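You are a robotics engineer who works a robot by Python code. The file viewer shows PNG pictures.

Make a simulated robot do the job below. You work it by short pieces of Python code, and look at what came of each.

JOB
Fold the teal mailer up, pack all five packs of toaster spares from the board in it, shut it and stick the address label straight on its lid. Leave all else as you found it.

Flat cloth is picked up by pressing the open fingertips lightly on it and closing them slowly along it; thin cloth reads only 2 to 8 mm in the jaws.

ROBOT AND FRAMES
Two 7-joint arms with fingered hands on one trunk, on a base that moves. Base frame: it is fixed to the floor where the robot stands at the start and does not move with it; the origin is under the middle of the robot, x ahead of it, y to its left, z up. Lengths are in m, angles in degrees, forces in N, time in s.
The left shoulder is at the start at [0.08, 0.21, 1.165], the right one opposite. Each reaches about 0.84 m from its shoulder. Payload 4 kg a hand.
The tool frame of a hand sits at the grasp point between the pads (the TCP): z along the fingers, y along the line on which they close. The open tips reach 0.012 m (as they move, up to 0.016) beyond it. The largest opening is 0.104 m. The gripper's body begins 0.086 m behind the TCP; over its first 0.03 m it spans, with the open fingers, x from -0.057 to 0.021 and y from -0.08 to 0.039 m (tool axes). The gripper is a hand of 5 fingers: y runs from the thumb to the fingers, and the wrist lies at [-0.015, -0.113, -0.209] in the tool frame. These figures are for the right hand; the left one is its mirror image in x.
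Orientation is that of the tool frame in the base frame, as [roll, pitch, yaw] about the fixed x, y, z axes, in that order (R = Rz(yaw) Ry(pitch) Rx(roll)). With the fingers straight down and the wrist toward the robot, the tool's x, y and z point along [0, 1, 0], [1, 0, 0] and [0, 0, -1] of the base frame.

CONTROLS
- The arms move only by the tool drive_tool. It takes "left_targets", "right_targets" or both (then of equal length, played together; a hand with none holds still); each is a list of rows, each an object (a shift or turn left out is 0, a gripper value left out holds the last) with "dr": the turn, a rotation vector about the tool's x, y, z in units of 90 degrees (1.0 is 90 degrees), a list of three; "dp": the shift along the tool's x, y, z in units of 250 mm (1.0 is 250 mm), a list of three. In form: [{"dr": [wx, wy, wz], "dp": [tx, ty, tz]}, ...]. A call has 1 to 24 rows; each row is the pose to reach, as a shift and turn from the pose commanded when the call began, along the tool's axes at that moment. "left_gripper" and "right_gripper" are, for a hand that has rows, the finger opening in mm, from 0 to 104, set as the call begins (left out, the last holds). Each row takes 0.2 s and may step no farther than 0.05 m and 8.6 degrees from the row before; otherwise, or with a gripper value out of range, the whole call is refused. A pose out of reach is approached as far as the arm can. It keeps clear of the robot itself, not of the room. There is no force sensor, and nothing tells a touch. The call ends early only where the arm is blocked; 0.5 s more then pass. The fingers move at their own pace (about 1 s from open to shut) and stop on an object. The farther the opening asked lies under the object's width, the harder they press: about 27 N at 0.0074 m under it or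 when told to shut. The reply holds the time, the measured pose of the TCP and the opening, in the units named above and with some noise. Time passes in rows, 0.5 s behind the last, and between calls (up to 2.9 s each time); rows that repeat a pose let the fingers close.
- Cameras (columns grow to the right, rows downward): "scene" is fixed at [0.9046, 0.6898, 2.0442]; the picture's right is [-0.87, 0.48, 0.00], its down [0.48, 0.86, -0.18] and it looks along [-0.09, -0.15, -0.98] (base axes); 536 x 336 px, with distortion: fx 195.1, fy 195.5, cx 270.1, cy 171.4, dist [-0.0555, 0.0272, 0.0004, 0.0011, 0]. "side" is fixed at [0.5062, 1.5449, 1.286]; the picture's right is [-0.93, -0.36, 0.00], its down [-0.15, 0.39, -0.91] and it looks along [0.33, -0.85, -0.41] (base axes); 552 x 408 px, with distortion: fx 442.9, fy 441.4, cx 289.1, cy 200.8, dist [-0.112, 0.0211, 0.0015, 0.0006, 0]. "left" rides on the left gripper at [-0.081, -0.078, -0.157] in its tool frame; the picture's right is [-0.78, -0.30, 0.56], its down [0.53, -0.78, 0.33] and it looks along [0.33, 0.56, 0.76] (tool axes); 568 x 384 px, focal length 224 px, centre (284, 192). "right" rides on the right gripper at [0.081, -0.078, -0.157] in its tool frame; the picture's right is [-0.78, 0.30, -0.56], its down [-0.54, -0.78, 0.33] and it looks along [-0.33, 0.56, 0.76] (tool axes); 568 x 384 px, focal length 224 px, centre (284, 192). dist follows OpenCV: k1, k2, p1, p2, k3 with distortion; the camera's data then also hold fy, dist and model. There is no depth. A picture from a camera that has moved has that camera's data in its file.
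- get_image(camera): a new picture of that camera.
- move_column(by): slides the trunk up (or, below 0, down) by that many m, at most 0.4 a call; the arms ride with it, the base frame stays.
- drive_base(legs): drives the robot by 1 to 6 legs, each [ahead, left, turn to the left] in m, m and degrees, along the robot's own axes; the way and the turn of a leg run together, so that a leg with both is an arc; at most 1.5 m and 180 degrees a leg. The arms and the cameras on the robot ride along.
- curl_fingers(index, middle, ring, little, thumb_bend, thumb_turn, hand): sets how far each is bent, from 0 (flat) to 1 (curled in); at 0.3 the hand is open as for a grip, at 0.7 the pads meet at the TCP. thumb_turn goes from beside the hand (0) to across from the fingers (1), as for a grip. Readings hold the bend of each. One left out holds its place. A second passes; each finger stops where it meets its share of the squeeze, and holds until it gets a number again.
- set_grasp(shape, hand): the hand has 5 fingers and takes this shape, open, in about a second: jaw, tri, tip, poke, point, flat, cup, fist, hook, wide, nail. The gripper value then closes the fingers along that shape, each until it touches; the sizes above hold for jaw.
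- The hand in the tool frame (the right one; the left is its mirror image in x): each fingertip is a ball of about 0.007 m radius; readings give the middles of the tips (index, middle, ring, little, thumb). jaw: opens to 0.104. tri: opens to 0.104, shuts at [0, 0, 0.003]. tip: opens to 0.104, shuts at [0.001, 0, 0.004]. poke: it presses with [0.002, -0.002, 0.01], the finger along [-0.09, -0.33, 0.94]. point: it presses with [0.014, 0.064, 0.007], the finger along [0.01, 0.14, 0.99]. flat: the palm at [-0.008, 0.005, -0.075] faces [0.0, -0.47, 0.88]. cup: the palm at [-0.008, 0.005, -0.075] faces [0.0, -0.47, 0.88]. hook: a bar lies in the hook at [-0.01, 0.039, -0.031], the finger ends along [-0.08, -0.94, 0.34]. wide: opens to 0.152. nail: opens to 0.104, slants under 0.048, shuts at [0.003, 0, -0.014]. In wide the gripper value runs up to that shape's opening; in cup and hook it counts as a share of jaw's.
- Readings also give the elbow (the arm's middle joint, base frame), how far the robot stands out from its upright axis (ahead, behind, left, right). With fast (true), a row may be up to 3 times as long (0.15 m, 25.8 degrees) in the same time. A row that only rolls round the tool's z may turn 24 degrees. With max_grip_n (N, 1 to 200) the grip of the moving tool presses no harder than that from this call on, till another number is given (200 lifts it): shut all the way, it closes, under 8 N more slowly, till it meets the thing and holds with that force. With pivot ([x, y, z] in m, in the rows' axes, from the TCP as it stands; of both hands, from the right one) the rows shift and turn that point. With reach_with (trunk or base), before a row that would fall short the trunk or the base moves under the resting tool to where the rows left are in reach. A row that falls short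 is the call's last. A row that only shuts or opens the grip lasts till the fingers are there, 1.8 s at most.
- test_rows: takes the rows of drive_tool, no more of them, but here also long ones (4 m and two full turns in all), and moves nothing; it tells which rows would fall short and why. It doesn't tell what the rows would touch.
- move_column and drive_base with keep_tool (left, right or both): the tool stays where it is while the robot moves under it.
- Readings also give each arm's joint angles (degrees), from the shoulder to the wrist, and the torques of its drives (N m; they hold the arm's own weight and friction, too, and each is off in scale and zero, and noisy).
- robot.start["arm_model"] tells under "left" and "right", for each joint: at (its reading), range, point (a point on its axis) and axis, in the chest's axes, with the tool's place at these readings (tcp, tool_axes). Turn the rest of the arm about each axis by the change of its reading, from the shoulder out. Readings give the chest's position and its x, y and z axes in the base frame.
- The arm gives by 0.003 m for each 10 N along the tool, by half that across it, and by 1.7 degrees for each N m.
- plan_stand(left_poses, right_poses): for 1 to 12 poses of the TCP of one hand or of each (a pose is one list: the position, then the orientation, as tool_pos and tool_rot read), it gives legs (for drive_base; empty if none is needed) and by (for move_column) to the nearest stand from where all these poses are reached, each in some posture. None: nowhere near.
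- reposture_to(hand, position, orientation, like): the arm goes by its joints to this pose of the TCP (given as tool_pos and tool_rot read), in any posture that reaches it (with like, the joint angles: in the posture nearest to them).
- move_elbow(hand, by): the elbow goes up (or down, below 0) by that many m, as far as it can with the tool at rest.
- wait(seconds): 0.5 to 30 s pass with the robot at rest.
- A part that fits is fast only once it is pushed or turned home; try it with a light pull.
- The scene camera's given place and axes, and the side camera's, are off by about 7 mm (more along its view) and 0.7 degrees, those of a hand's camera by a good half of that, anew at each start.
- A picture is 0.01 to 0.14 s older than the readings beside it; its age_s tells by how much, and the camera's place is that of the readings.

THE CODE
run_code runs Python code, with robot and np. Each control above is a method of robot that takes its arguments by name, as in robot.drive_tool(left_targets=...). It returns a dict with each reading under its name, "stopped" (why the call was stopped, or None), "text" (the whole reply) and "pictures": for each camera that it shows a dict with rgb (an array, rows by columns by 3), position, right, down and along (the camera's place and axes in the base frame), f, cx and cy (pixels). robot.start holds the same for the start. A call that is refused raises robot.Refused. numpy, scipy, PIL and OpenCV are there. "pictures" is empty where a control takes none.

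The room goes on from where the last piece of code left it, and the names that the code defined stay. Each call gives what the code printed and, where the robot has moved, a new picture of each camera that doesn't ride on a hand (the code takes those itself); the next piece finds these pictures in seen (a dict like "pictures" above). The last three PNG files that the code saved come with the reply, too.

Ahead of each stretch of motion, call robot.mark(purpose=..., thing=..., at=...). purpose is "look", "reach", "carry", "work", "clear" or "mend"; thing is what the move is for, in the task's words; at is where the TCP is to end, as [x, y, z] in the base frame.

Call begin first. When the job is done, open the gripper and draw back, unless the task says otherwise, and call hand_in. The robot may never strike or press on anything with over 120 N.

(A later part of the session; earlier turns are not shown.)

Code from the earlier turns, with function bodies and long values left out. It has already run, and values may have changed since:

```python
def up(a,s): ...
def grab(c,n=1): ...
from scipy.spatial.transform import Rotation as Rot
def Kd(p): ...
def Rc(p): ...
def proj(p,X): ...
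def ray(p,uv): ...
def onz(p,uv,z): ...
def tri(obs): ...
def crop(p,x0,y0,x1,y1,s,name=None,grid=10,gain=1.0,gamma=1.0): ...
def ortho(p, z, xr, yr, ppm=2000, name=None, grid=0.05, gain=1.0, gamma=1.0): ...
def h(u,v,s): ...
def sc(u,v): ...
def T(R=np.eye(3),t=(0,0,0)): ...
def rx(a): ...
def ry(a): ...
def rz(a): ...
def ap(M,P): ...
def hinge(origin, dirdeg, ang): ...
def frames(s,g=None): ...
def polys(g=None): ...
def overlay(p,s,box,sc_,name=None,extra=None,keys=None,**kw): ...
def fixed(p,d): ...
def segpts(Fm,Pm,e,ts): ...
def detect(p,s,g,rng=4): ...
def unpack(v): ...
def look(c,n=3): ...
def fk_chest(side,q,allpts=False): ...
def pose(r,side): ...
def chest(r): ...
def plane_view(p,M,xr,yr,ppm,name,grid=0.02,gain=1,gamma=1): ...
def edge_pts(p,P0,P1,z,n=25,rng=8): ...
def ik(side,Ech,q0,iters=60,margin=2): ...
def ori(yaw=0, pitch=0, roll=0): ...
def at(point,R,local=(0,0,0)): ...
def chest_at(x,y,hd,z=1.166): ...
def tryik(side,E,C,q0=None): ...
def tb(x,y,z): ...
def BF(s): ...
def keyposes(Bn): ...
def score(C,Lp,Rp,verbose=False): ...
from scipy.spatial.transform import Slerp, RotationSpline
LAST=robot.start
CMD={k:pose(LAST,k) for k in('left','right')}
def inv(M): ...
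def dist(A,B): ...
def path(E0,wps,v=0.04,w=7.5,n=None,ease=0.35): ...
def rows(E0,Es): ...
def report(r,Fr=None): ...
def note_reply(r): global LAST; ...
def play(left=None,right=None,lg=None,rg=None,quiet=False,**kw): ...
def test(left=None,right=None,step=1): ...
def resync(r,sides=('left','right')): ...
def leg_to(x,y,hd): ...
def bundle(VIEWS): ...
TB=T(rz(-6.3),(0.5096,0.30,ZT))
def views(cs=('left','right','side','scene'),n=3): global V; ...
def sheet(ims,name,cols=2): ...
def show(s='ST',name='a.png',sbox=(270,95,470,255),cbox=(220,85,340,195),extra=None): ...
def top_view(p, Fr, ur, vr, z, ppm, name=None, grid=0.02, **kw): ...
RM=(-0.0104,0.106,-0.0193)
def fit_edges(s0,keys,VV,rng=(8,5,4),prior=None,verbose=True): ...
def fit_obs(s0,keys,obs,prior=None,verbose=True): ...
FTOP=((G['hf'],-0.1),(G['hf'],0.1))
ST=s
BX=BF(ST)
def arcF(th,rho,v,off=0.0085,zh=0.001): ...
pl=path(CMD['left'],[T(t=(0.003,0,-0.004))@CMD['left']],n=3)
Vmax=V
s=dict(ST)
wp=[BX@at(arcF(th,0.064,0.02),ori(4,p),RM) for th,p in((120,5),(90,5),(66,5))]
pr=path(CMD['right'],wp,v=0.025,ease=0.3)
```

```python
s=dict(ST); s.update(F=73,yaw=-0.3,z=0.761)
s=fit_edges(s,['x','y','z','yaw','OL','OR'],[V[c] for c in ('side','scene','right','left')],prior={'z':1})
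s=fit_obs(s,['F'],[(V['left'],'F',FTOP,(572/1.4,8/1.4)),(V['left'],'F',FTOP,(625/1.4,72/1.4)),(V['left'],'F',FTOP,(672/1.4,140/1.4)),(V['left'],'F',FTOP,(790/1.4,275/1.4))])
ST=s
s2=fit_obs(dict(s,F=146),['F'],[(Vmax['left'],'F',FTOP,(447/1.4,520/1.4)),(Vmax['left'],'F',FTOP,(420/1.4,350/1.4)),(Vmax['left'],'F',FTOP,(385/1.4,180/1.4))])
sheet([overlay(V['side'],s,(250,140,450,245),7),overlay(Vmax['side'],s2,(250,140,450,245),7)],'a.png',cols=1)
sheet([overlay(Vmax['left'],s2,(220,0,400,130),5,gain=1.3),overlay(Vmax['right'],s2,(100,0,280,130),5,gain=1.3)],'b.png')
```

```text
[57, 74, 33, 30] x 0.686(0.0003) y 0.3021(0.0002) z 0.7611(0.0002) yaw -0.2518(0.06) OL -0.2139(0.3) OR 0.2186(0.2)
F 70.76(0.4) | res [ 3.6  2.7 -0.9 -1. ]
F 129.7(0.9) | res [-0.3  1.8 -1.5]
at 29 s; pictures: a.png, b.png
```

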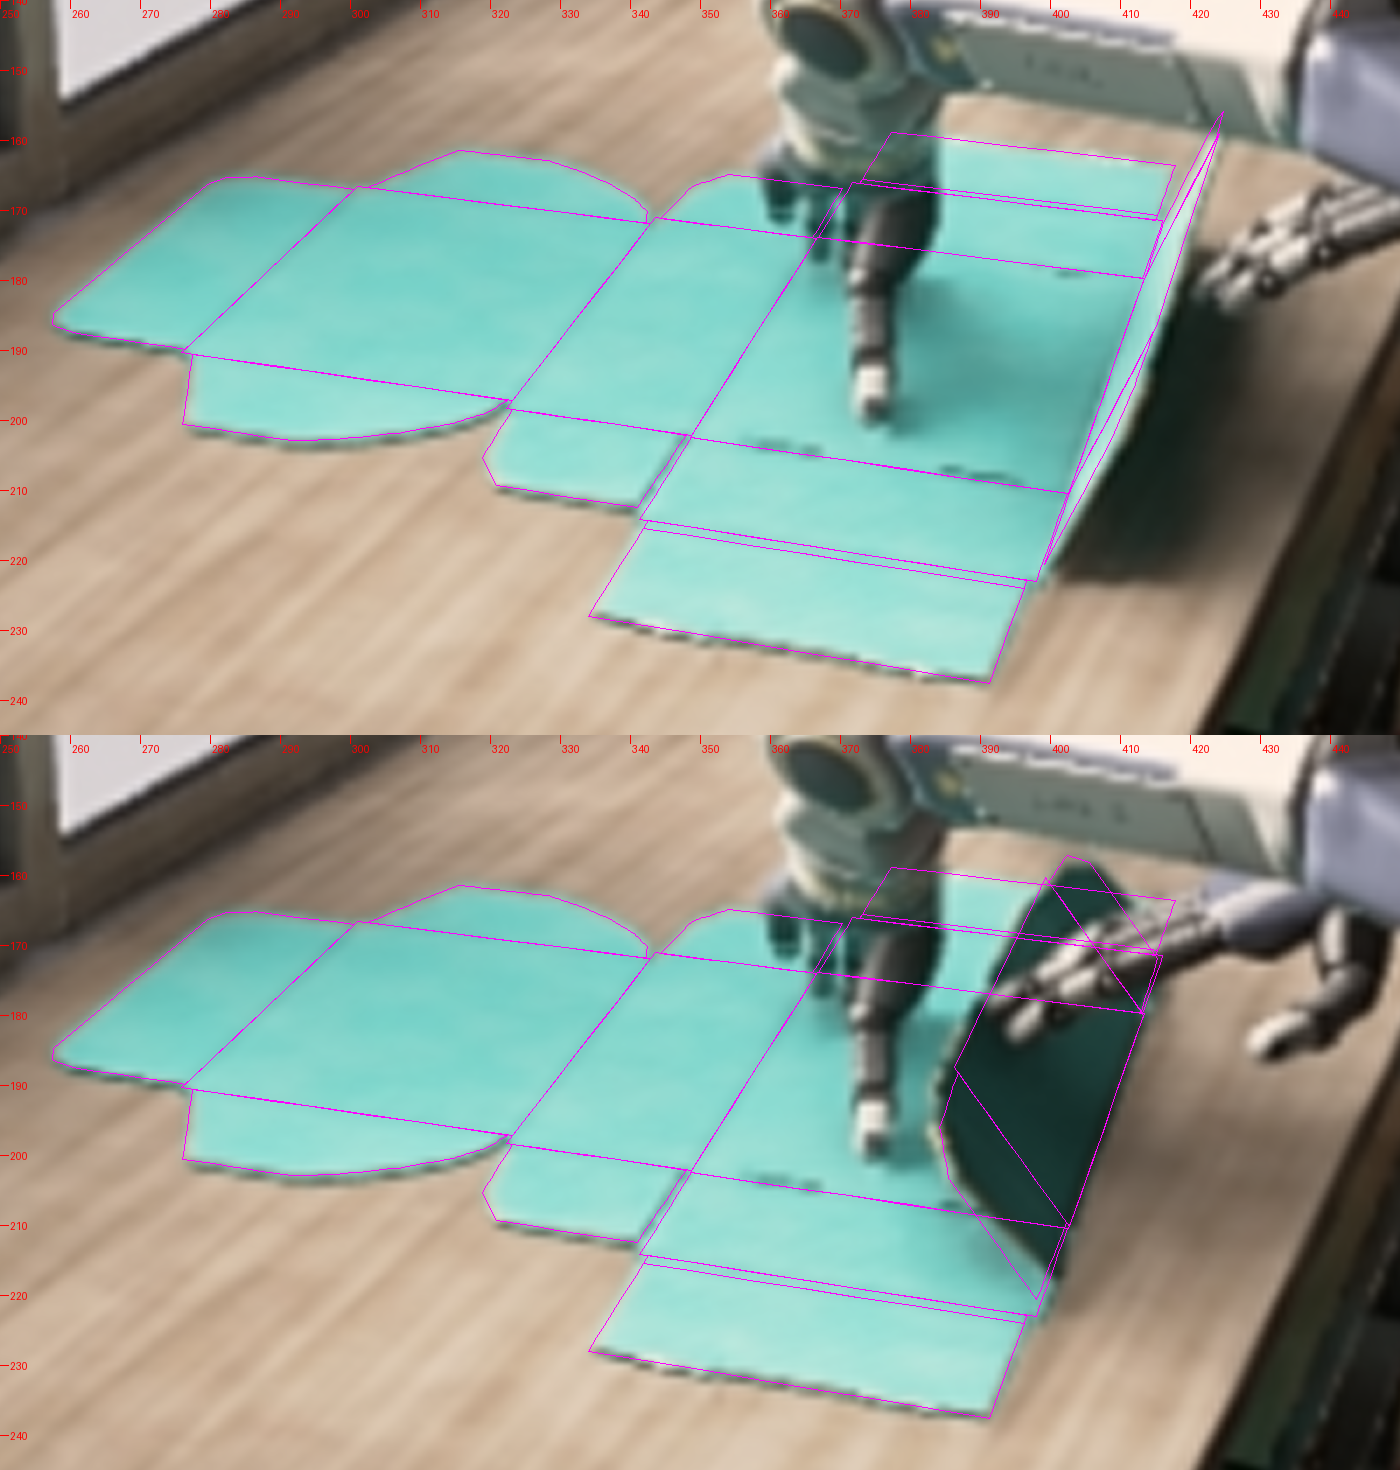

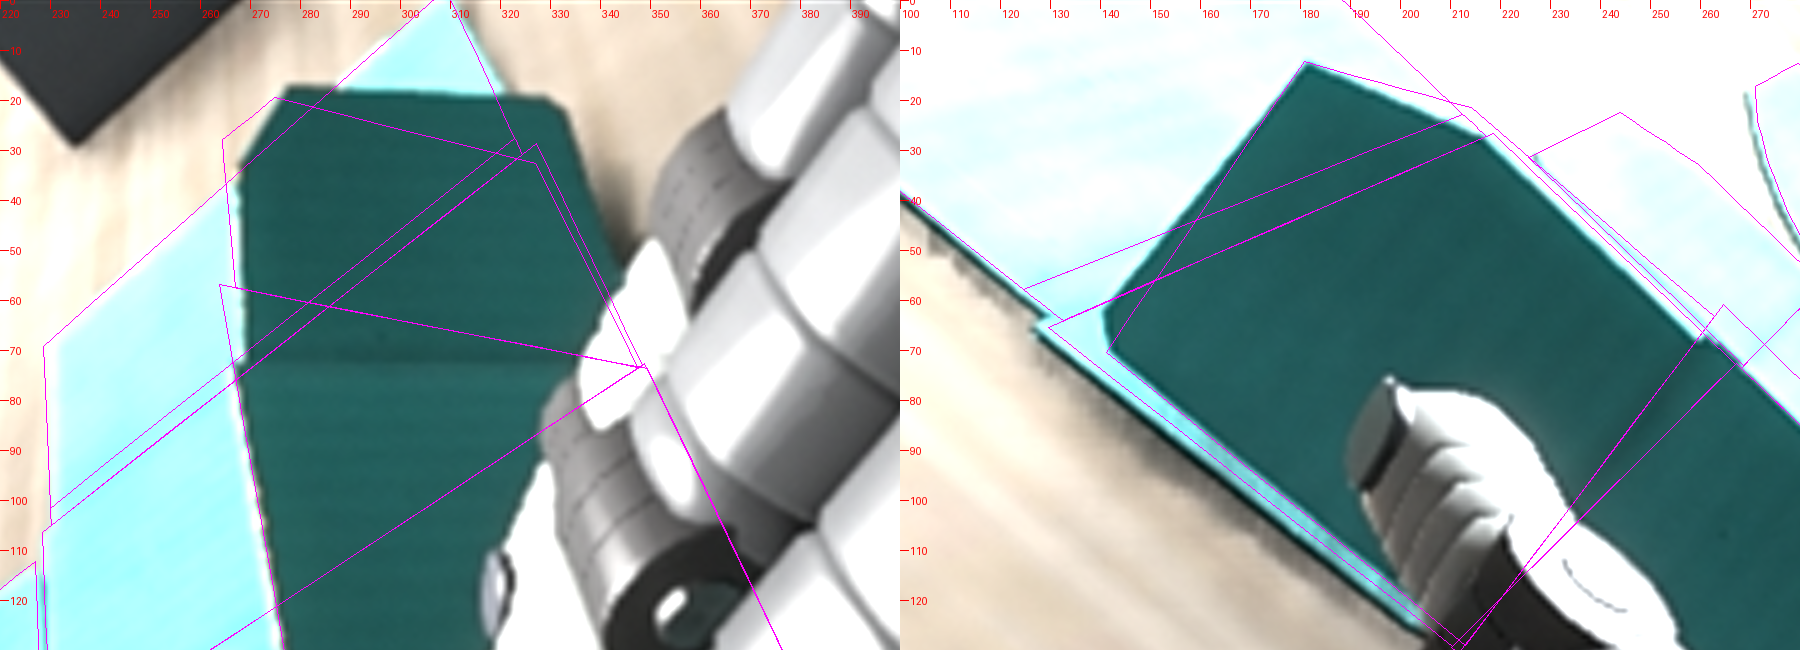

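```python
BX=BF(ST)
Lp=at((0.042,0.0,-0.013),ori(-82))
pl=path(CMD['left'],[T(t=(0.004,0,0.012))@CMD['left'],BX@T(t=(0,0,0.010))@Lp,BX@Lp],v=0.012)
wp=[BX@at(arcF(th,0.066,0.02),ori(4,p),RM) for th,p in((72,6),(100,6),(120,6),(135,5),(150,4),(164,3))]
pr=[CMD['right']]*(len(pl)-1)+path(CMD['right'],wp,v=0.017,ease=0.3)
robot.mark(purpose='work',thing='teal mailer front wall',at=pr[-1][:3,3].tolist())
r=play(pl,pr)
def tipsin(side,Fr,r=None): r=r or LAST; return ap(inv(Fr)@pose(r,side),r[side+'_fingertips'])
views(); s=fit_edges(dict(ST,F=152),['x','y','yaw'],[V[c] for c in ('side','scene')])
t=tipsin('right',BF(s))[1]; d=t[[0,2]]-[-0.0765,0.001]
s['F']=180-np.degrees(np.arctan2(d[1],d[0]))+np.degrees(np.arcsin(0.008/np.linalg.norm(d))); print(t,s['F'])
show(s)
```

```text
reply: ["left joints allow a turn about the tool's z of: [0.0, -110.0]", "right joints allow a turn about the tool's z of: [80.0, -150.0]"]
left pos [ 0.0451 -0.0001 -0.0064] lag mm [ 3.1 -0.1  6.6] deg 0.9 gap 0.1512 q [-6, 62, -6, 16, 42, -60, -70] tq [-1.72, 9.82, 0.66, 2.0, 0.06, -0.91, -0.05]
right pos [-0.1203  0.0244  0.0085] lag mm [0.4 1.3 6. ] deg 2.7 gap 0.1158 q [-5, 17, -27, 90, -1, -63, 12] tq [0.29, 6.13, 1.12, 2.07, -0.08, 0.1, 0.24]
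t 32.1 stopped None
[50, 62] x 0.6971(0.0004) y 0.3013(0.0007) yaw -0.7936(0.1)
[-0.0227215   0.02148708  0.04769414] 145.4826888442774
at 32 s; pictures: scene, side, a.png
```

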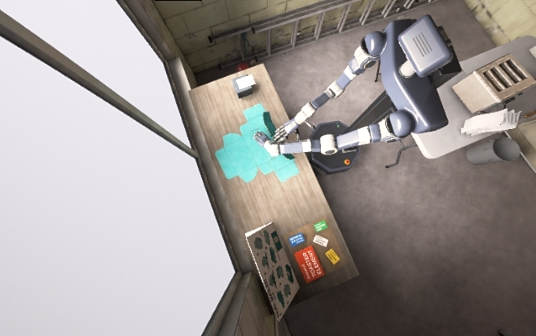

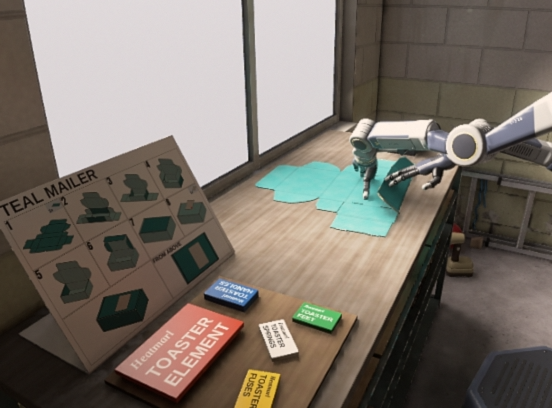

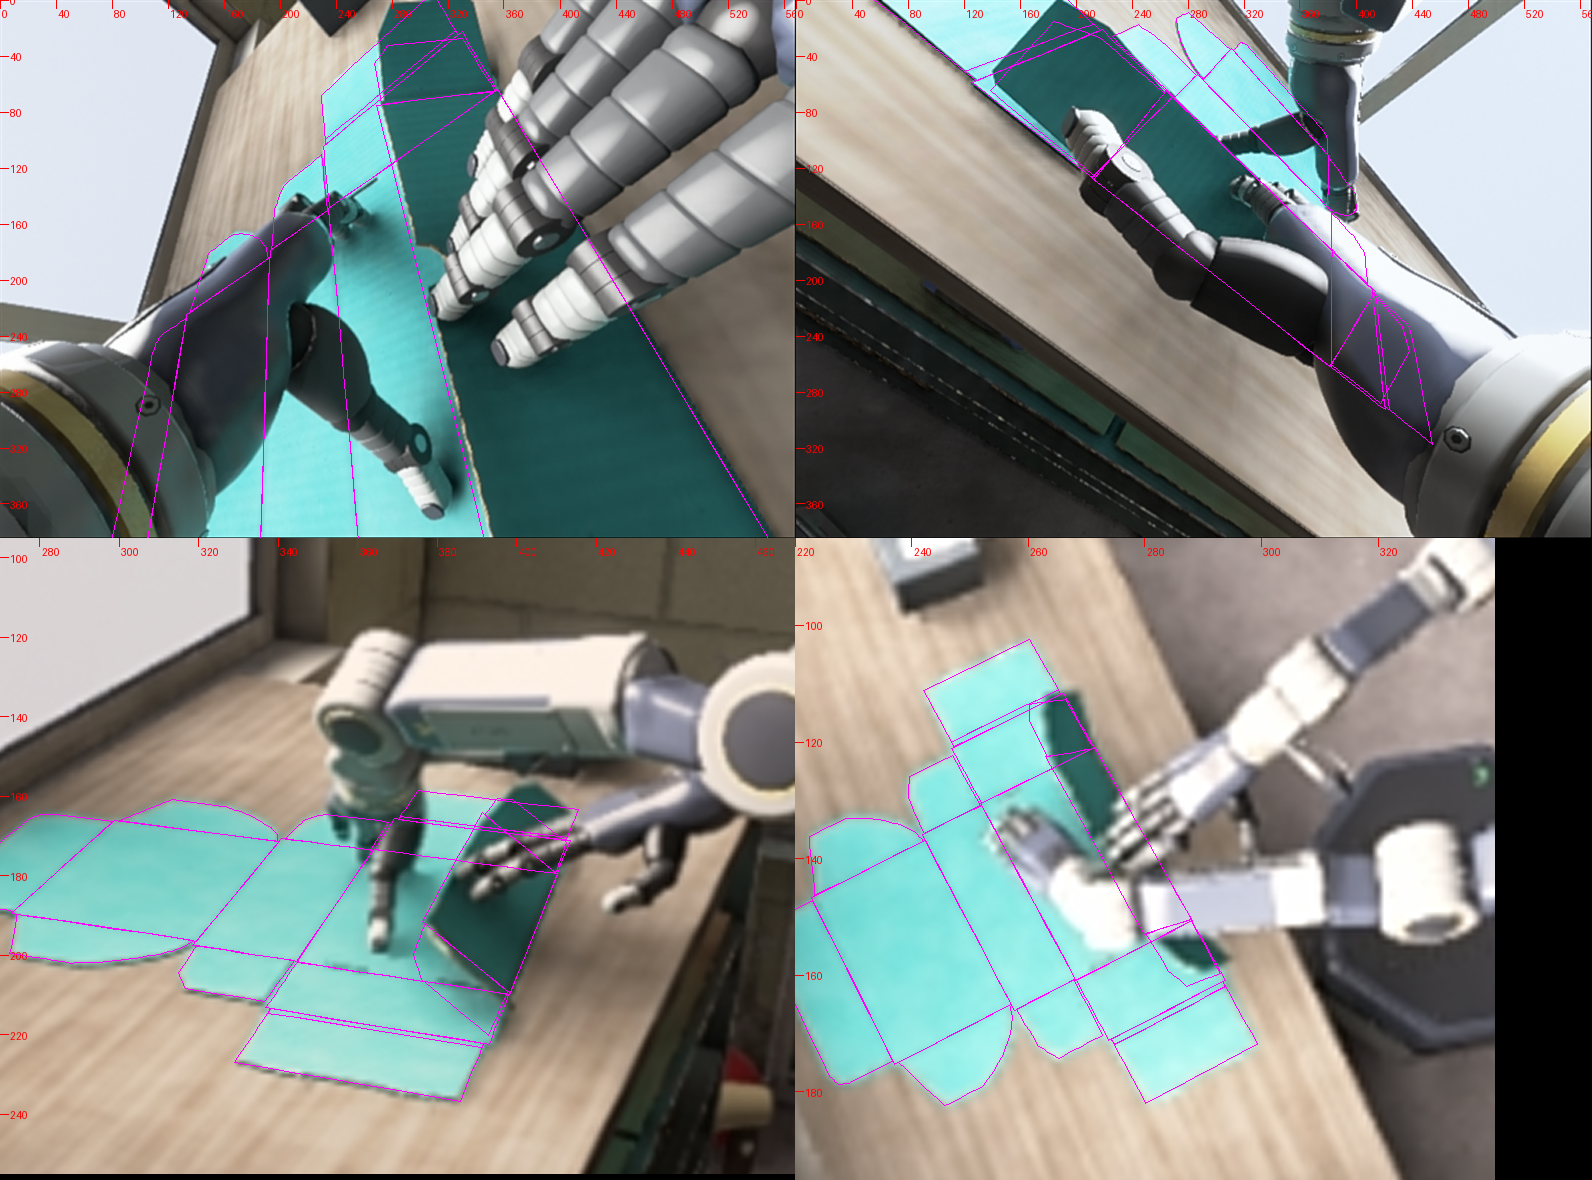

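```python
robot.mark(purpose='work',thing='teal mailer front wall',at=CMD['right'][:3,3].tolist())
r=robot.wait(seconds=8); note_reply(r); report(r,BX)
views(); s=fit_edges(s,['x','y','yaw'],[V[c] for c in ('side','scene')])
t=tipsin('right',BF(s))[1]; d=t[[0,2]]-[-0.0765,0.001]
print(t,180-np.degrees(np.arctan2(d[1],d[0]))+np.degrees(np.arcsin(0.008/np.linalg.norm(d))))
ST=s; BX=BF(ST)
wp=[BX@at(arcF(th,0.066,0.02),ori(4,p),RM) for th,p in((140,4),(115,5),(90,5),(66,5))]
pr=path(CMD['right'],wp,v=0.025,ease=0.3)
robot.mark(purpose='clear',thing='teal mailer front wall',at=pr[-1][:3,3].tolist())
r=play(right=pr)
views(); s=fit_edges(dict(ST,F=75),['x','y','yaw'],[V[c] for c in ('side','scene','right')]); ST=s; show(s)
```

```text
left pos [ 0.0436 -0.0012 -0.0059] lag mm [ 1.6 -1.2  7.1] deg 1.3 gap 0.1512 q [-5, 61, -6, 17, 42, -60, -70] tq [-0.81, 10.16, 0.24, 1.7, -0.67, -0.22, -0.18]
right pos [-0.1178  0.0248  0.0111] lag mm [2.9 1.7 8.6] deg 3.1 gap 0.1158 q [-5, 17, -27, 90, -1, -62, 12] tq [0.0, 3.22, 0.66, 0.59, 0.11, -1.87, 0.2]
t 40.1 stopped None
[52, 63] x 0.6985(0.0004) y 0.3019(0.0007) yaw -1.225(0.1)
[-0.0229778   0.02130581  0.04713262] 145.74167653482905
reply: ["right joints allow a turn about the tool's z of: [80.0, -220.0]"]
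left pos [ 0.0314 -0.0008 -0.0062] lag mm [ 1.9 -1.4  6.8] deg 1.0 gap 0.1517 q [-5, 62, -6, 17, 42, -60, -70] tq [0.23, 9.84, 0.26, 2.74, -0.74, 0.02, -0.19]
right pos [-0.2154  0.0238  0.0292] lag mm [ 0.1  0.6 -0.2] deg 0.3 gap 0.1158 q [-4, 2, -27, 109, -6, -69, 11] tq [-0.37, 6.15, 0.4, 7.24, -0.09, 1.31, 0.21]
t 41.6 stopped None
[56, 71, 32] x 0.699(0.0004) y 0.3015(0.0003) yaw -1.202(0.08)
at 42 s; pictures: scene, side, a.png
```

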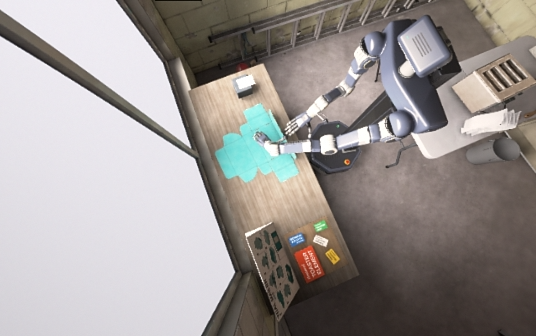

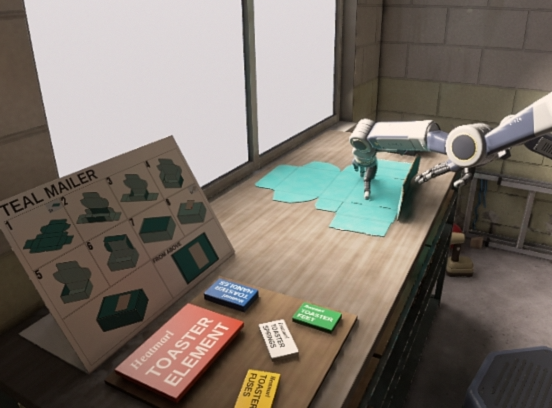

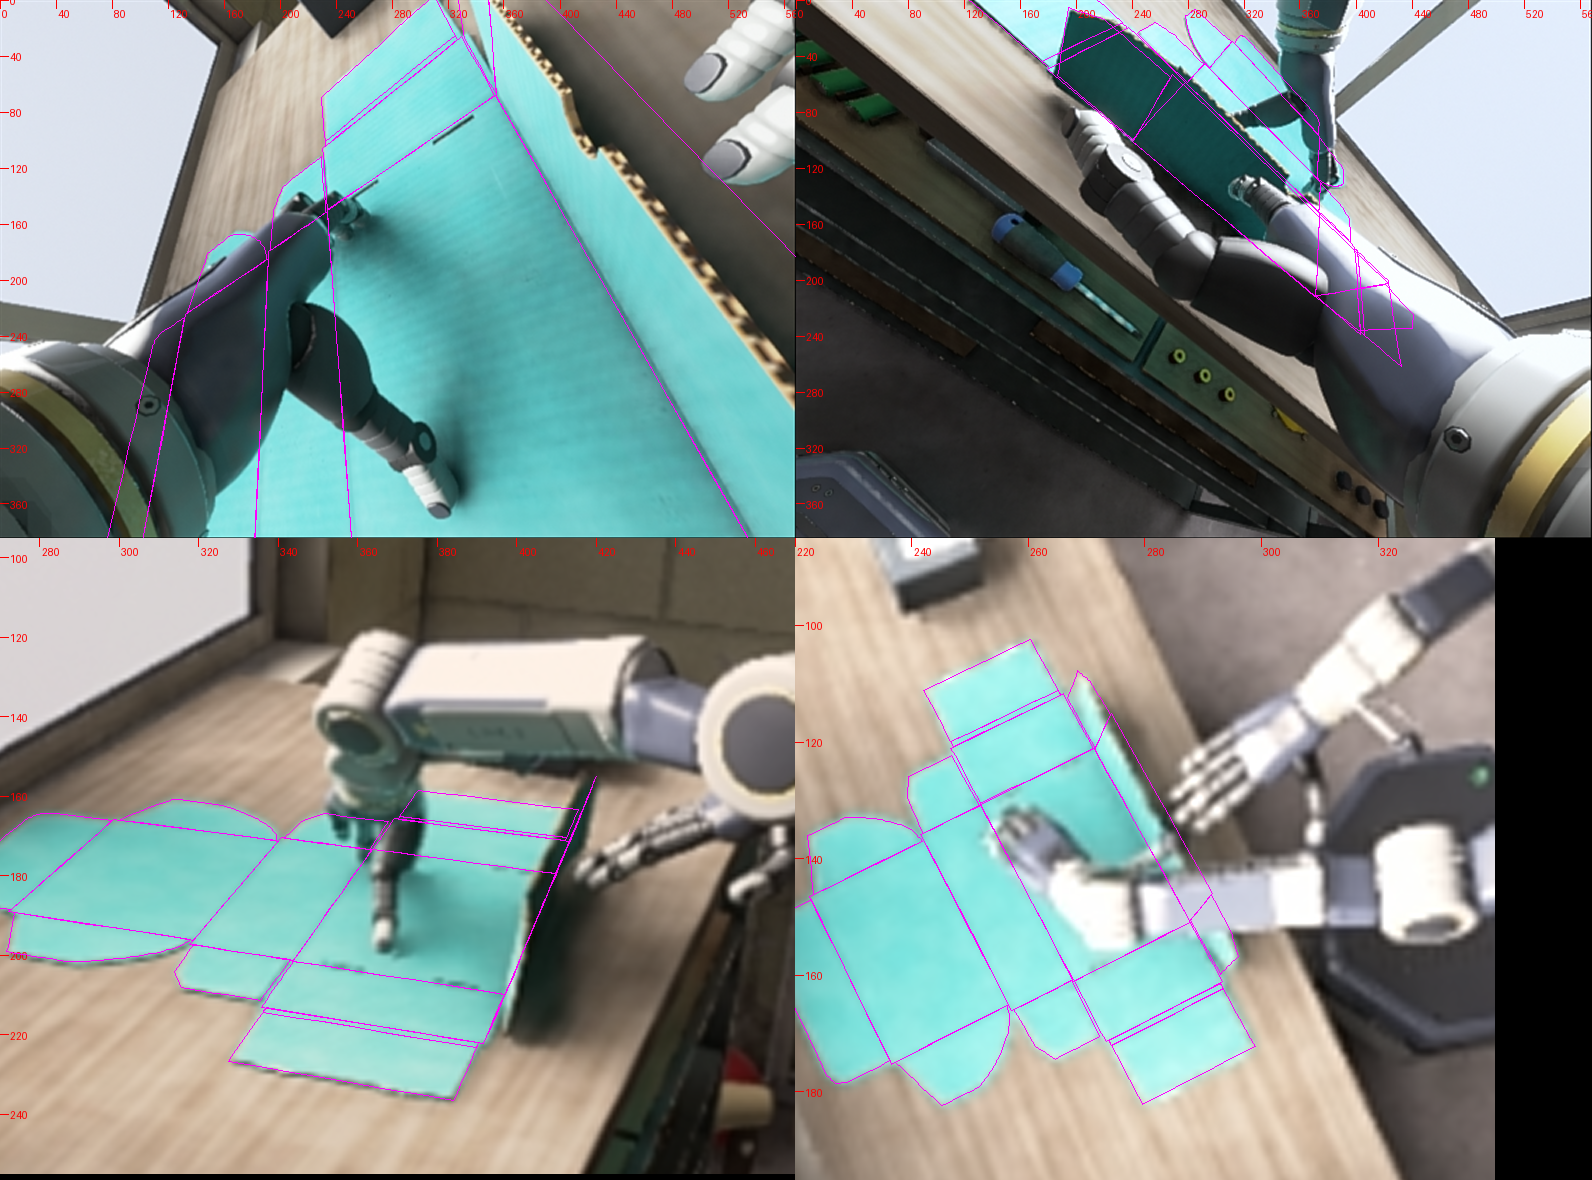

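```python
s=fit_obs(dict(ST,F=84),['F'],[(V['left'],'F',FTOP,(505/1.4,15/1.4)),(V['left'],'F',FTOP,(555/1.4,78/1.4)),(V['left'],'F',FTOP,(650/1.4,205/1.4)),(V['left'],'F',FTOP,(790/1.4,385/1.4))])
s.update(FL=-7,FR=-7); ST=s
sheet([overlay(V['side'],s,(370,145,440,235),9,gain=1.4),overlay(V['right'],s,(160,0,300,130),6.2)],'a.png')
```

```text
F 83.81(0.2) | res [-0.   0.5 -0.4  0.1]
at 42 s; pictures: a.png
```

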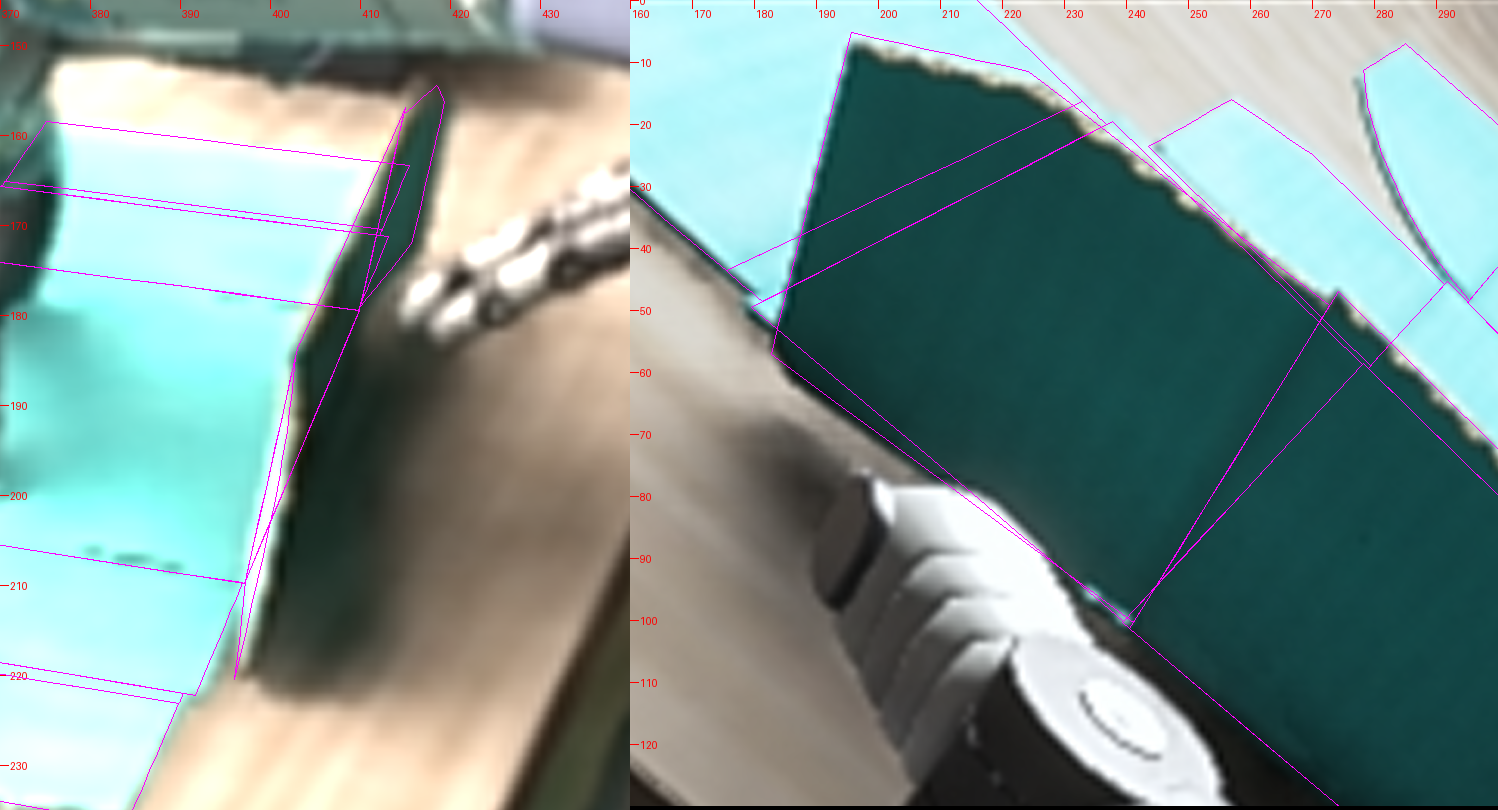

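```python
MCP=np.array([[0.010,0.020,-0.081],[-0.010,0.022,-0.080],[-0.028,0.020,-0.082],[-0.045,0.012,-0.087]])
TIPS_FLAT=np.array([[0.0122,0.0964,-0.0253],[-0.0104,0.106,-0.0193],[-0.033,0.0982,-0.0246],[-0.0535,0.0755,-0.0366],[0.0974,0.0057,-0.0716]])
TO=np.array([[0.006,0.059,0.003],[-0.011,0.059,0.004],[-0.028,0.06,0],[-0.043,0.057,-0.019],[0,-0.06,0.002]])
TS=np.array([[0.006,0.007,0.004],[-0.011,0.007,0.004],[-0.027,0.008,0],[-0.042,0.01,-0.012],[0,-0.008,0.003]])
def tips_jaw(gap):
    t=gap/0.104; P_=TS*(1-t)+TO*t; P_[:,2]+=0.004*4*t*(1-t); return P_
def mir(P_,side): 
    P_=np.array(P_,float).copy()
    if side=='left': P_[...,0]*=-1
    return P_
def spheres(side,tips):
    """tips in the right hand's convention"""
    C=[];Rr=[];N=[]
    def add(c,r,n): C.append(np.array(c,float));Rr.append(r);N.append(n)
    for i,nm in enumerate(['index','middle','ring','little']):
        a=MCP[i];b=tips[i];L=np.linalg.norm(TIPS_FLAT[i]-a)+0.0005; d=np.linalg.norm(b-a); l1,l2=0.53*L,0.47*L
        e=(b-a)/d; n=np.array([0,e[2],-e[1]]); n/=np.linalg.norm(n)
        x=(d*d+l1*l1-l2*l2)/(2*d); hh=np.sqrt(max(l1*l1-x*x,0)); k=a+e*min(x,l1)+n*hh*0.9
        for t in np.linspace(0,1,5): add(a+(k-a)*t,0.009,nm+'1')
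        for t in np.linspace(.2,1,5): add(k+(b-k)*t,0.0075,nm+('2' if t<.99 else 'T'))
    a=np.array([0.004,-0.032,-0.088]); b=tips[4]
    for t,r_ in zip(np.linspace(0,1,8),[.016,.016,.015,.012,.010,.0095,.009,.008]): add(a+(b-a)*t,r_,'thumb'+('T' if t>.99 else ''))
    for x in(0.009,-0.017,-0.044):
        for t in np.linspace(0,1,5): add([x*(1-0.25*t)-0.004*t,0.016-0.06*t,-0.084-0.03*t],0.013+0.005*t,'palm')
    for t in np.linspace(0,1,3): add([-0.015,-0.058-0.032*t,-0.136-0.042*t],0.032,'flange')
    for x in(-0.035,0.005): add([x,-0.113,-0.209],0.038,'wrist')
    add([0.085,-0.085,-0.166],0.026,'camera'); add([0.045,-0.075,-0.152],0.01,'stalk')
    return mir(np.array(C),side),np.array(Rr),N
def pdist(Q,poly):
    """distance of local points to a convex flat polygon"""
    P2=poly[:,:2]; A=P2; Bq=np.roll(P2,-1,0); e=Bq-A; w=Q[:,None,:2]-A[None]
    t=np.clip((w*e).sum(2)/((e*e).sum(1)+1e-12),0,1); d2=np.linalg.norm(w-t[...,None]*e,axis=2).min(1)
    cr=e[None,:,0]*w[...,1]-e[None,:,1]*w[...,0]; ins=(cr>=0).all(1)|(cr<=0).all(1)
    return np.hypot(np.where(ins,0,d2),Q[:,2])
def clear(side,E,tips,s,lim=0.006,skip=()):
    C,Rr,N=spheres(side,tips); W=ap(E,C); out={}
    Fm=frames(s);Pm=polys()
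    for k in Pm:
        if k in skip: continue
        d=pdist(ap(inv(Fm[k]),W),Pm[k])-Rr-0.001
        for i in np.where(d<lim)[0]: out[(k,N[i])]=min(out.get((k,N[i]),9),d[i])
    Wt=ap(inv(TB),W); d=np.hypot(np.clip(-Wt[:,0],0,9),np.clip(Wt[:,2],0,9))-Rr+np.where(Wt[:,0]>0,np.clip(Wt[:,2],-9,0),0)
    for i in np.where(d<lim)[0]: out[('table',N[i])]=min(out.get(('table',N[i]),9),d[i])
    return ' '.join('%s/%s:%d'%(a,b,round(v*1000)) for (a,b),v in sorted(out.items(),key=lambda x:x[1])[:7])
def armpts(side,E,q=None):
    C=chest(LAST); q,e,pts=ik(side,inv(C)@E,LAST[side+'_joint angles'] if q is None else q,100); return q,e,ap(C,pts)
def between(EL,tl,ER,tr):
    out=[]
    for side,E,t in(('left',EL,tl),('right',ER,tr)):
        C,Rr,N=spheres(side,t); W=ap(E,C); q,e,pts=armpts(side,E)
        fa=np.linspace(pts[3],pts[5],7); out.append((np.vstack([W,fa]),np.r_[Rr,[0.055]+[0.042]*6],N+['forearm']*7))
    D=np.linalg.norm(out[0][0][:,None]-out[1][0][None],axis=2)-out[0][1][:,None]-out[1][1][None]
    i,j=np.unravel_index(D.argmin(),D.shape); return 'L %s - R %s %d mm'%(out[0][2][i],out[1][2][j],D.min()*1000)
def state_at(M,**kw):
    """state whose base panel has the pose M (M on the table top; the panel's middle lies 1 mm over it)"""
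    s=dict(ST); M=M@T(t=(0,0,0.001)); y,p,r_=Rot.from_matrix(M[:3,:3]).as_euler('ZYX',degrees=True)
    s.update(x=M[0,3],y=M[1,3],z=M[2,3],yaw=y,pitch=p,roll=r_); s.update(kw); return s
ST['z']=0.7615
BX=BF(ST); Bn=TB@T(rz(25),(0.1177,0.03,0))
GR=at((-0.0765-0.0052,0.068,0.05),ori(0,4))
piv=np.array([0.376,-0.09,0]); LIFT=T(t=piv)@T(ry(5.5)@rx(4))@T(t=-piv)
print('grip rises',(LIFT@GR)[:3,3]-GR[:3,3]); sl=state_at(Bn@LIFT)
Fm=frames(sl); print({k:ap(inv(Bn)@Fm[k],polys()[k])[:,2].min().round(3) for k in('WL','BL','IL','IR','WR','BR')})
LI=(-0.0122,0.0964,-0.0253)
for v in(0.27,0.2,0.15,0.10):
    E=Bn@at((0.178,v,0.0135),ori(-90,15),LI); print(v,clear('left',E,TIPS_FLAT,sl),'|',armpts('left',E)[:2],between(E,TIPS_FLAT,Bn@LIFT@GR,tips_jaw(0)))
print(clear('right',BX@GR,tips_jaw(0.05),ST,0.02),'|',clear('right',BX@GR,tips_jaw(0.002),ST), armpts('right',BX@GR)[:2],armpts('right',Bn@LIFT@GR)[:2])
```

```text
grip rises [ 0.00794414 -0.0038727   0.05448796]
{'WL': np.float64(0.022), 'BL': np.float64(0.037), 'IL': np.float64(0.05), 'IR': np.float64(0.017), 'WR': np.float64(0.004), 'BR': np.float64(0.017)}
0.27 table/middleT:3 table/ringT:6 table/indexT:6 | (array([  44.10737907,   42.38712862,    4.95196119,   37.42485021,
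         47.52564484,  -91.39658609, -104.10313413]), np.float64(1.9422636148849643e-05)) L forearm - R camera 272 mm
0.2 table/middleT:3 table/ringT:6 table/indexT:6 | (array([ 36.07121505,  40.92149244,   4.02827763,  39.76391   ,
        49.528525  , -85.40582011, -98.20208803]), np.float64(1.0586380934145235e-05)) L forearm - R camera 248 mm
0.15 WL/ring2:-2 WL/little2:0 WL/ring1:2 table/middleT:3 WL/middle2:3 WL/littleT:5 table/ringT:6 | (array([ 30.43542939,  41.48710185,   3.31154748,  38.83627942,
        50.56787482, -80.39062896, -94.76271738]), np.float64(4.7155691599154165e-05)) L thumbT - R index1 229 mm
0.1 WL/middle1:-9 WL/little2:-8 WL/ring1:-8 WL/index1:-7 WL/ring2:-7 WL/little1:-4 WL/middle2:-3 | (array([ 24.886964  ,  43.47552076,   2.8147251 ,  35.57983535,
        51.34339058, -74.93101318, -92.16605741]), np.float64(4.457922137380301e-06)) L thumbT - R index1 196 mm
 | F/middleT:-1 F/indexT:-1 F/thumbT:0 F/ringT:1 F/thumb:2 F/littleT:3 F/index2:4 (array([-13.96691514,  33.05866987, -29.44422156,  78.20117532,
        -2.02258136, -70.32512142,  27.26361573]), np.float64(1.6888120530952262e-05)) (array([ -5.37049793,  29.42523836, -25.33685711,  96.94538166,
        18.38464142, -87.69076077,   1.31477668]), np.float64(1.946799287929646e-06))
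at 42 s; pictures: none, as the robot has not moved
```

```python
LIFT=T(t=piv)@T(ry(6.3)@rx(4.5))@T(t=-piv); sl=state_at(Bn@LIFT)
Lw=Bn@at((0.178,0.27,0.085),ori(-90,10),LI)
pl=path(CMD['left'],[T(t=(0,0.01,0.05))@CMD['left'],T(t=(0,0,0.03))@Bn@at((0.15,0.13,0.085),ori(-95,3),LI),Lw],v=0.04)
pr=path(CMD['right'],[BX@at((-0.205,0.03,0.075),ori(2,4)),BX@at((-0.16,0.05,0.115),ori(0,4)),BX@T(t=(-0.003,0,0.06))@GR],n=len(pl)+2)
TW=np.array([[0.0057,0.081,-0.0136],[-0.011,0.082,-0.0133],[-0.028,0.0816,-0.0145],[-0.045,0.073,-0.033],[0.0016,-0.083,-0.0143]])
for i in range(0,len(pr),2):
    a=pl[min(i,len(pl)-1)]; print(i,between(a,TW,pr[i],TIPS_FLAT),'|',clear('left',a,TW,ST),'|',clear('right',pr[i],TIPS_FLAT,ST),'|',clear('right',pr[i],tips_jaw(0.05),ST))
test(pl,pr)
```

```text
0 L forearm - R camera 87 mm |  |  | 
2 L forearm - R camera 88 mm |  |  | 
4 L forearm - R camera 109 mm |  |  | 
6 L index1 - R indexT 118 mm |  |  | 
8 L indexT - R indexT 152 mm |  |  | 
10 L index1 - R thumbT 190 mm |  |  | 
12 L index1 - R thumbT 211 mm |  |  | 
14 L index1 - R thumbT 217 mm |  |  | 
left every row is in reach
left fingertips at the last pose, as now bent (base frame): [[0.712, 0.644, 0.832], [0.73, 0.649, 0.832], [0.746, 0.654, 0.835], [0.759, 0.67, 0.854], [0.666, 0.802, 0.804]]
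right right hand would fall short: row 14, 15, 16 (row 14: the arm would meet the other arm; short by 0.004 m and 0.0 degrees; the last pose is in reach with the trunk moved by 0.05 m; with reach_with the robot looks for a place from which the rows are in reach)
right fingertips at the last pose, as now bent (base frame): [[0.709, 0.384, 0.902], [0.719, 0.36, 0.898], [0.711, 0.339, 0.901], [0.687, 0.319, 0.913], [0.619, 0.47, 0.941]]
at 42 s; pictures: scene, side
```

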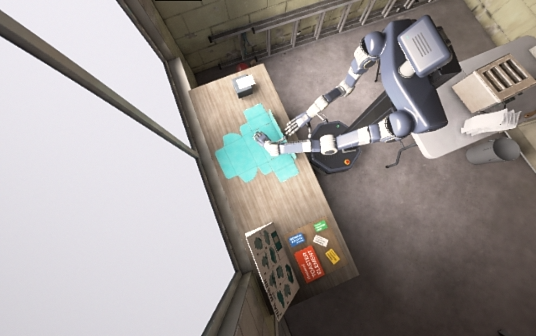

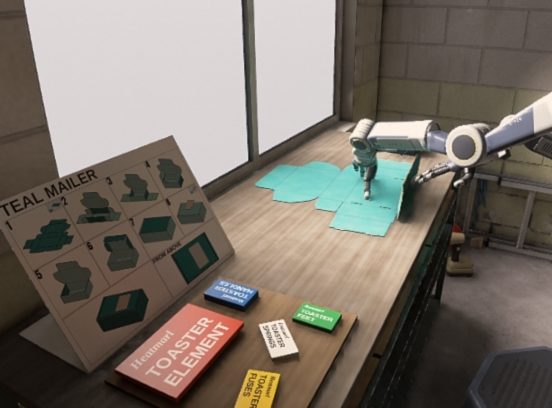

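```python
robot.mark(purpose='reach',thing='teal mailer front wall',at=pr[-1][:3,3].tolist())
r=play(pl,pr,rg=40)
r=robot.curl_fingers(index=0,middle=0,ring=0,little=0,thumb_bend=0.4,thumb_turn=0,hand='left'); note_reply(r)
print(r['right_shape'],r['right_fingertips'],r['left_fingertips'])
views(); s=fit_edges(ST,['x','y','yaw'],[V[c] for c in V]); ST=s; show(s)
```

```text
reply: ["left joints allow a turn about the tool's z of: [80.0, -260.0]", "right joints allow a turn about the tool's z of: [110.0, -130.0]"]
left pos [-0.0134  0.4199  0.043 ] lag mm [-0.1  2.2 -0.3] deg 0.3 gap 0.151 q [43, 42, 4, 55, 45, -102, -90] tq [-0.6, 12.23, 1.44, 5.25, 1.06, -0.12, -0.12]
right pos [-0.0859  0.0702  0.1101] lag mm [-1.2  2.2  0.1] deg 0.3 gap 0.0383 q [-15, 38, -28, 85, 0, -81, 26] tq [-0.37, 12.22, 1.64, 6.61, -0.48, 1.21, 0.19]
t 46.0 stopped None
jaw [[0.0054, 0.0277, 0.004], [-0.0106, 0.027, 0.0039], [-0.0277, 0.0282, -0.0002], [-0.0417, 0.0298, -0.0115], [-0.0006, -0.0283, 0.0032]] [[-0.0122, 0.0959, -0.0247], [0.0114, 0.0901, -0.0088], [0.0313, 0.0921, -0.0189], [0.054, 0.0771, -0.0372], [-0.0256, -0.0546, 0.0017]]
[55, 37, 37, 81] x 0.6988(0.0003) y 0.302(0.0003) yaw -1.254(0.07)
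at 47 s; pictures: scene, side, a.png
```

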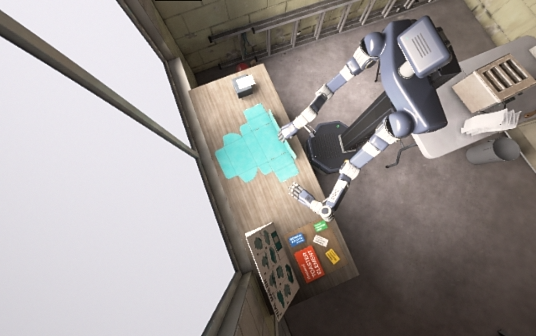

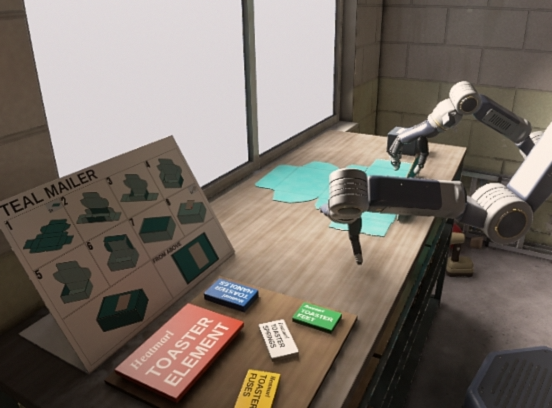

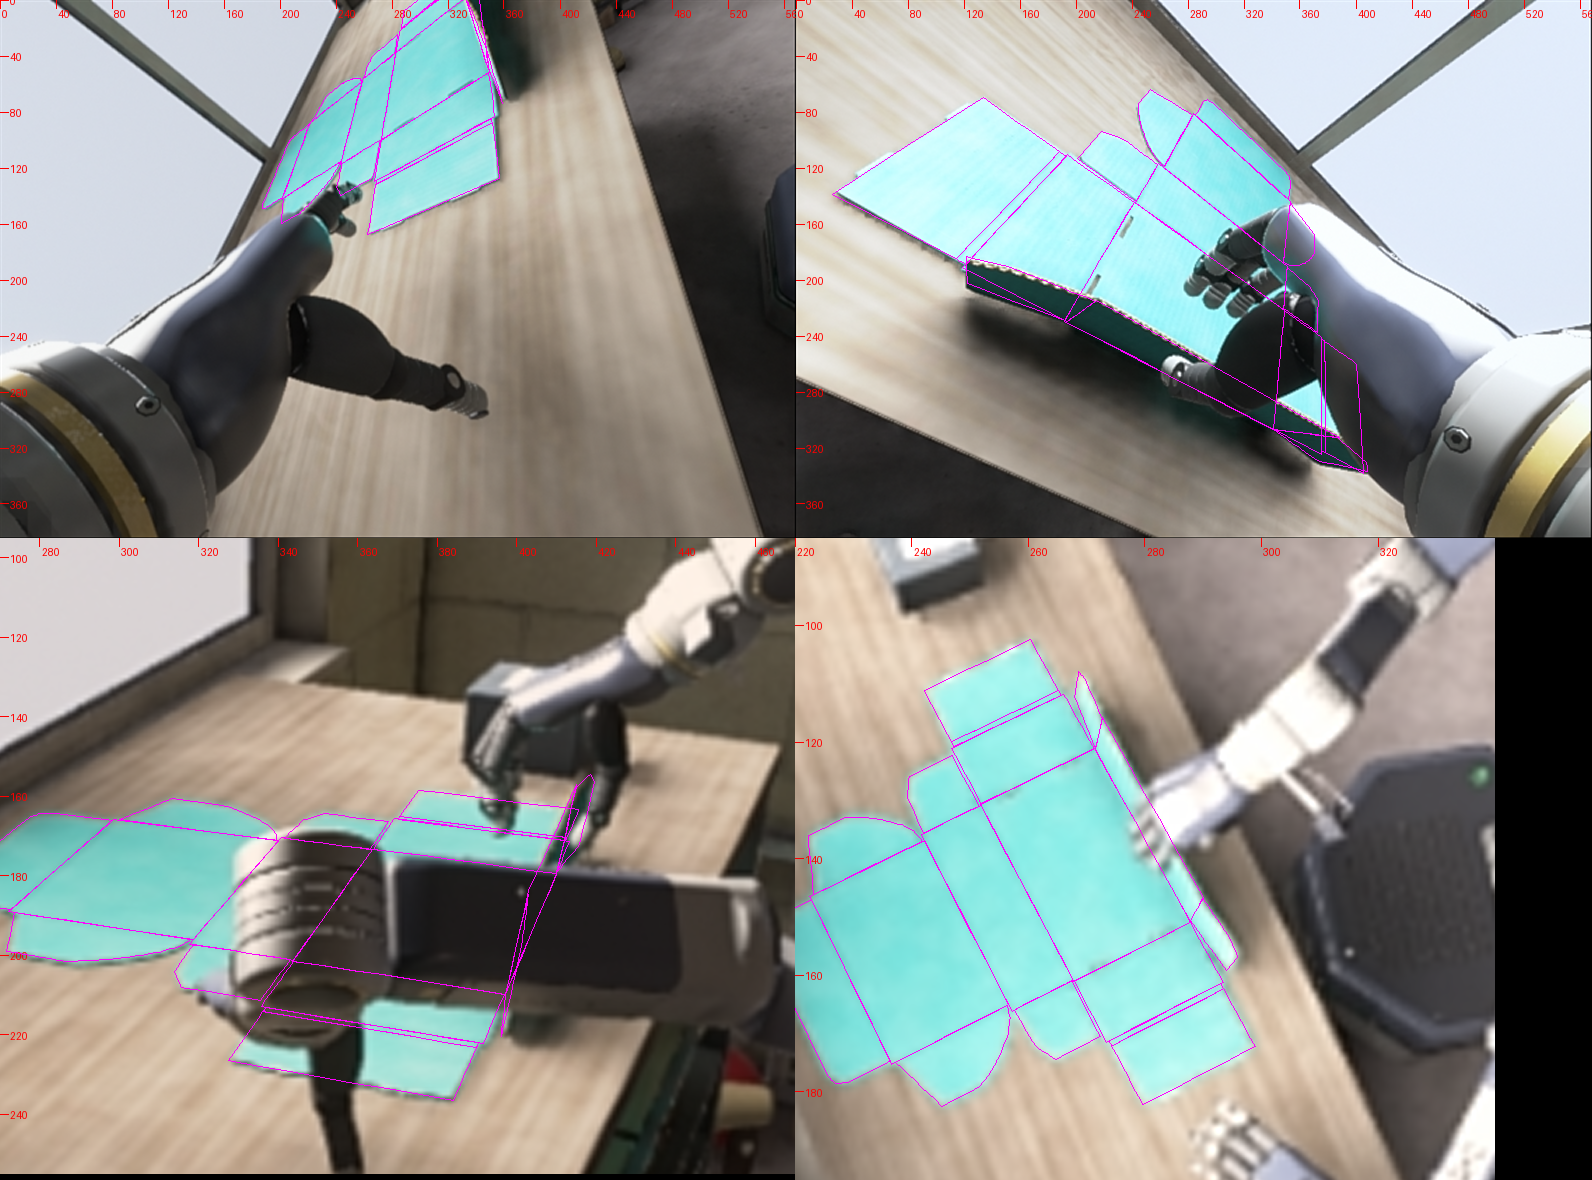

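```python
resync(LAST); BX=BF(ST)
pr=path(CMD['right'],[BX@GR],v=0.022)
robot.mark(purpose='reach',thing='teal mailer front wall',at=pr[-1][:3,3].tolist())
r=play(right=pr,quiet=True)
r=play(right=[CMD['right']],rg=0); print(r['right_fingertips'],r['left_fingertips'])
def blend(A,B_,t):
    return T(Slerp([0,1],Rot.from_matrix([A[:3,:3],B_[:3,:3]]))(t).as_matrix(),A[:3,3]*(1-t)+B_[:3,3]*t)
LIFT_=lambda f:T(t=piv)@T(ry(6.3*f)@rx(4.5*f))@T(t=-piv)
pr=path(CMD['right'],[blend(BX,Bn,0.12)@LIFT_(0.15)@GR,blend(BX,Bn,0.55)@LIFT_(0.5)@GR,Bn@LIFT@GR],v=0.014,w=3.5,ease=0.7)
pl=path(CMD['left'],[Bn@at((0.178,0.225,0.0145),ori(-90,15),LI)],n=len(pr))
robot.mark(purpose='carry',thing='teal mailer',at=pr[-1][:3,3].tolist())
BX=Bn
r=play(pl,pr); print(r['left_fingertips'])
ST=state_at(Bn@LIFT); views(); show(cbox=(220,90,340,200))
```

```text
reply: ["right joints allow a turn about the tool's z of: [110.0, -120.0]"]
reply: ["right joints allow a turn about the tool's z of: [110.0, -120.0]"]
left pos [-0.0136  0.4195  0.0429] lag mm [0. 0. 0.] deg 0.0 gap 0.1403 q [43, 42, 4, 55, 45, -102, -90] tq [-0.73, 12.67, 1.26, 4.91, 1.03, -0.04, -0.13]
right pos [-0.0815  0.0681  0.0497] lag mm [ 0.2  0.1 -0.3] deg 0.2 gap 0.0001 q [-14, 32, -28, 79, -2, -71, 27] tq [-0.4, 11.54, 1.42, 7.17, -0.49, 1.3, 0.21]
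t 50.3 stopped None
[[0.0061, 0.0032, 0.0043], [-0.0112, 0.0047, 0.0041], [-0.0284, 0.0024, 0.0013], [-0.0425, 0.0045, -0.0121], [-0.0002, -0.0098, 0.0035]] [[-0.0122, 0.0959, -0.0247], [0.0109, 0.1064, -0.0206], [0.0336, 0.0969, -0.0232], [0.0541, 0.0775, -0.0386], [-0.068, -0.048, -0.0171]]
reply: ["left joints allow a turn about the tool's z of: [30.0, -220.0]", "right joints allow a turn about the tool's z of: [70.0, -170.0]"]
left pos [ 0.1892  0.3102 -0.0353] lag mm [-1.  -1.3 -0.4] deg 0.5 gap 0.1486 q [38, 40, 5, 42, 48, -88, -99] tq [-0.86, 12.29, 1.19, 5.43, 1.12, -0.13, -0.05]
right pos [-0.0706  0.0623  0.1115] lag mm [ 1.5 -1.3 -0.6] deg 0.5 gap 0.0001 q [-5, 31, -26, 98, 19, -89, 2] tq [-0.61, 11.09, 1.54, 6.11, 0.14, 1.17, 0.19]
t 52.6 stopped None
[[-0.0122, 0.0959, -0.0247], [0.0109, 0.1064, -0.0206], [0.0336, 0.0969, -0.0232], [0.0538, 0.077, -0.0373], [-0.1046, -0.0332, -0.0652]]
at 53 s; pictures: scene, side, a.png
```

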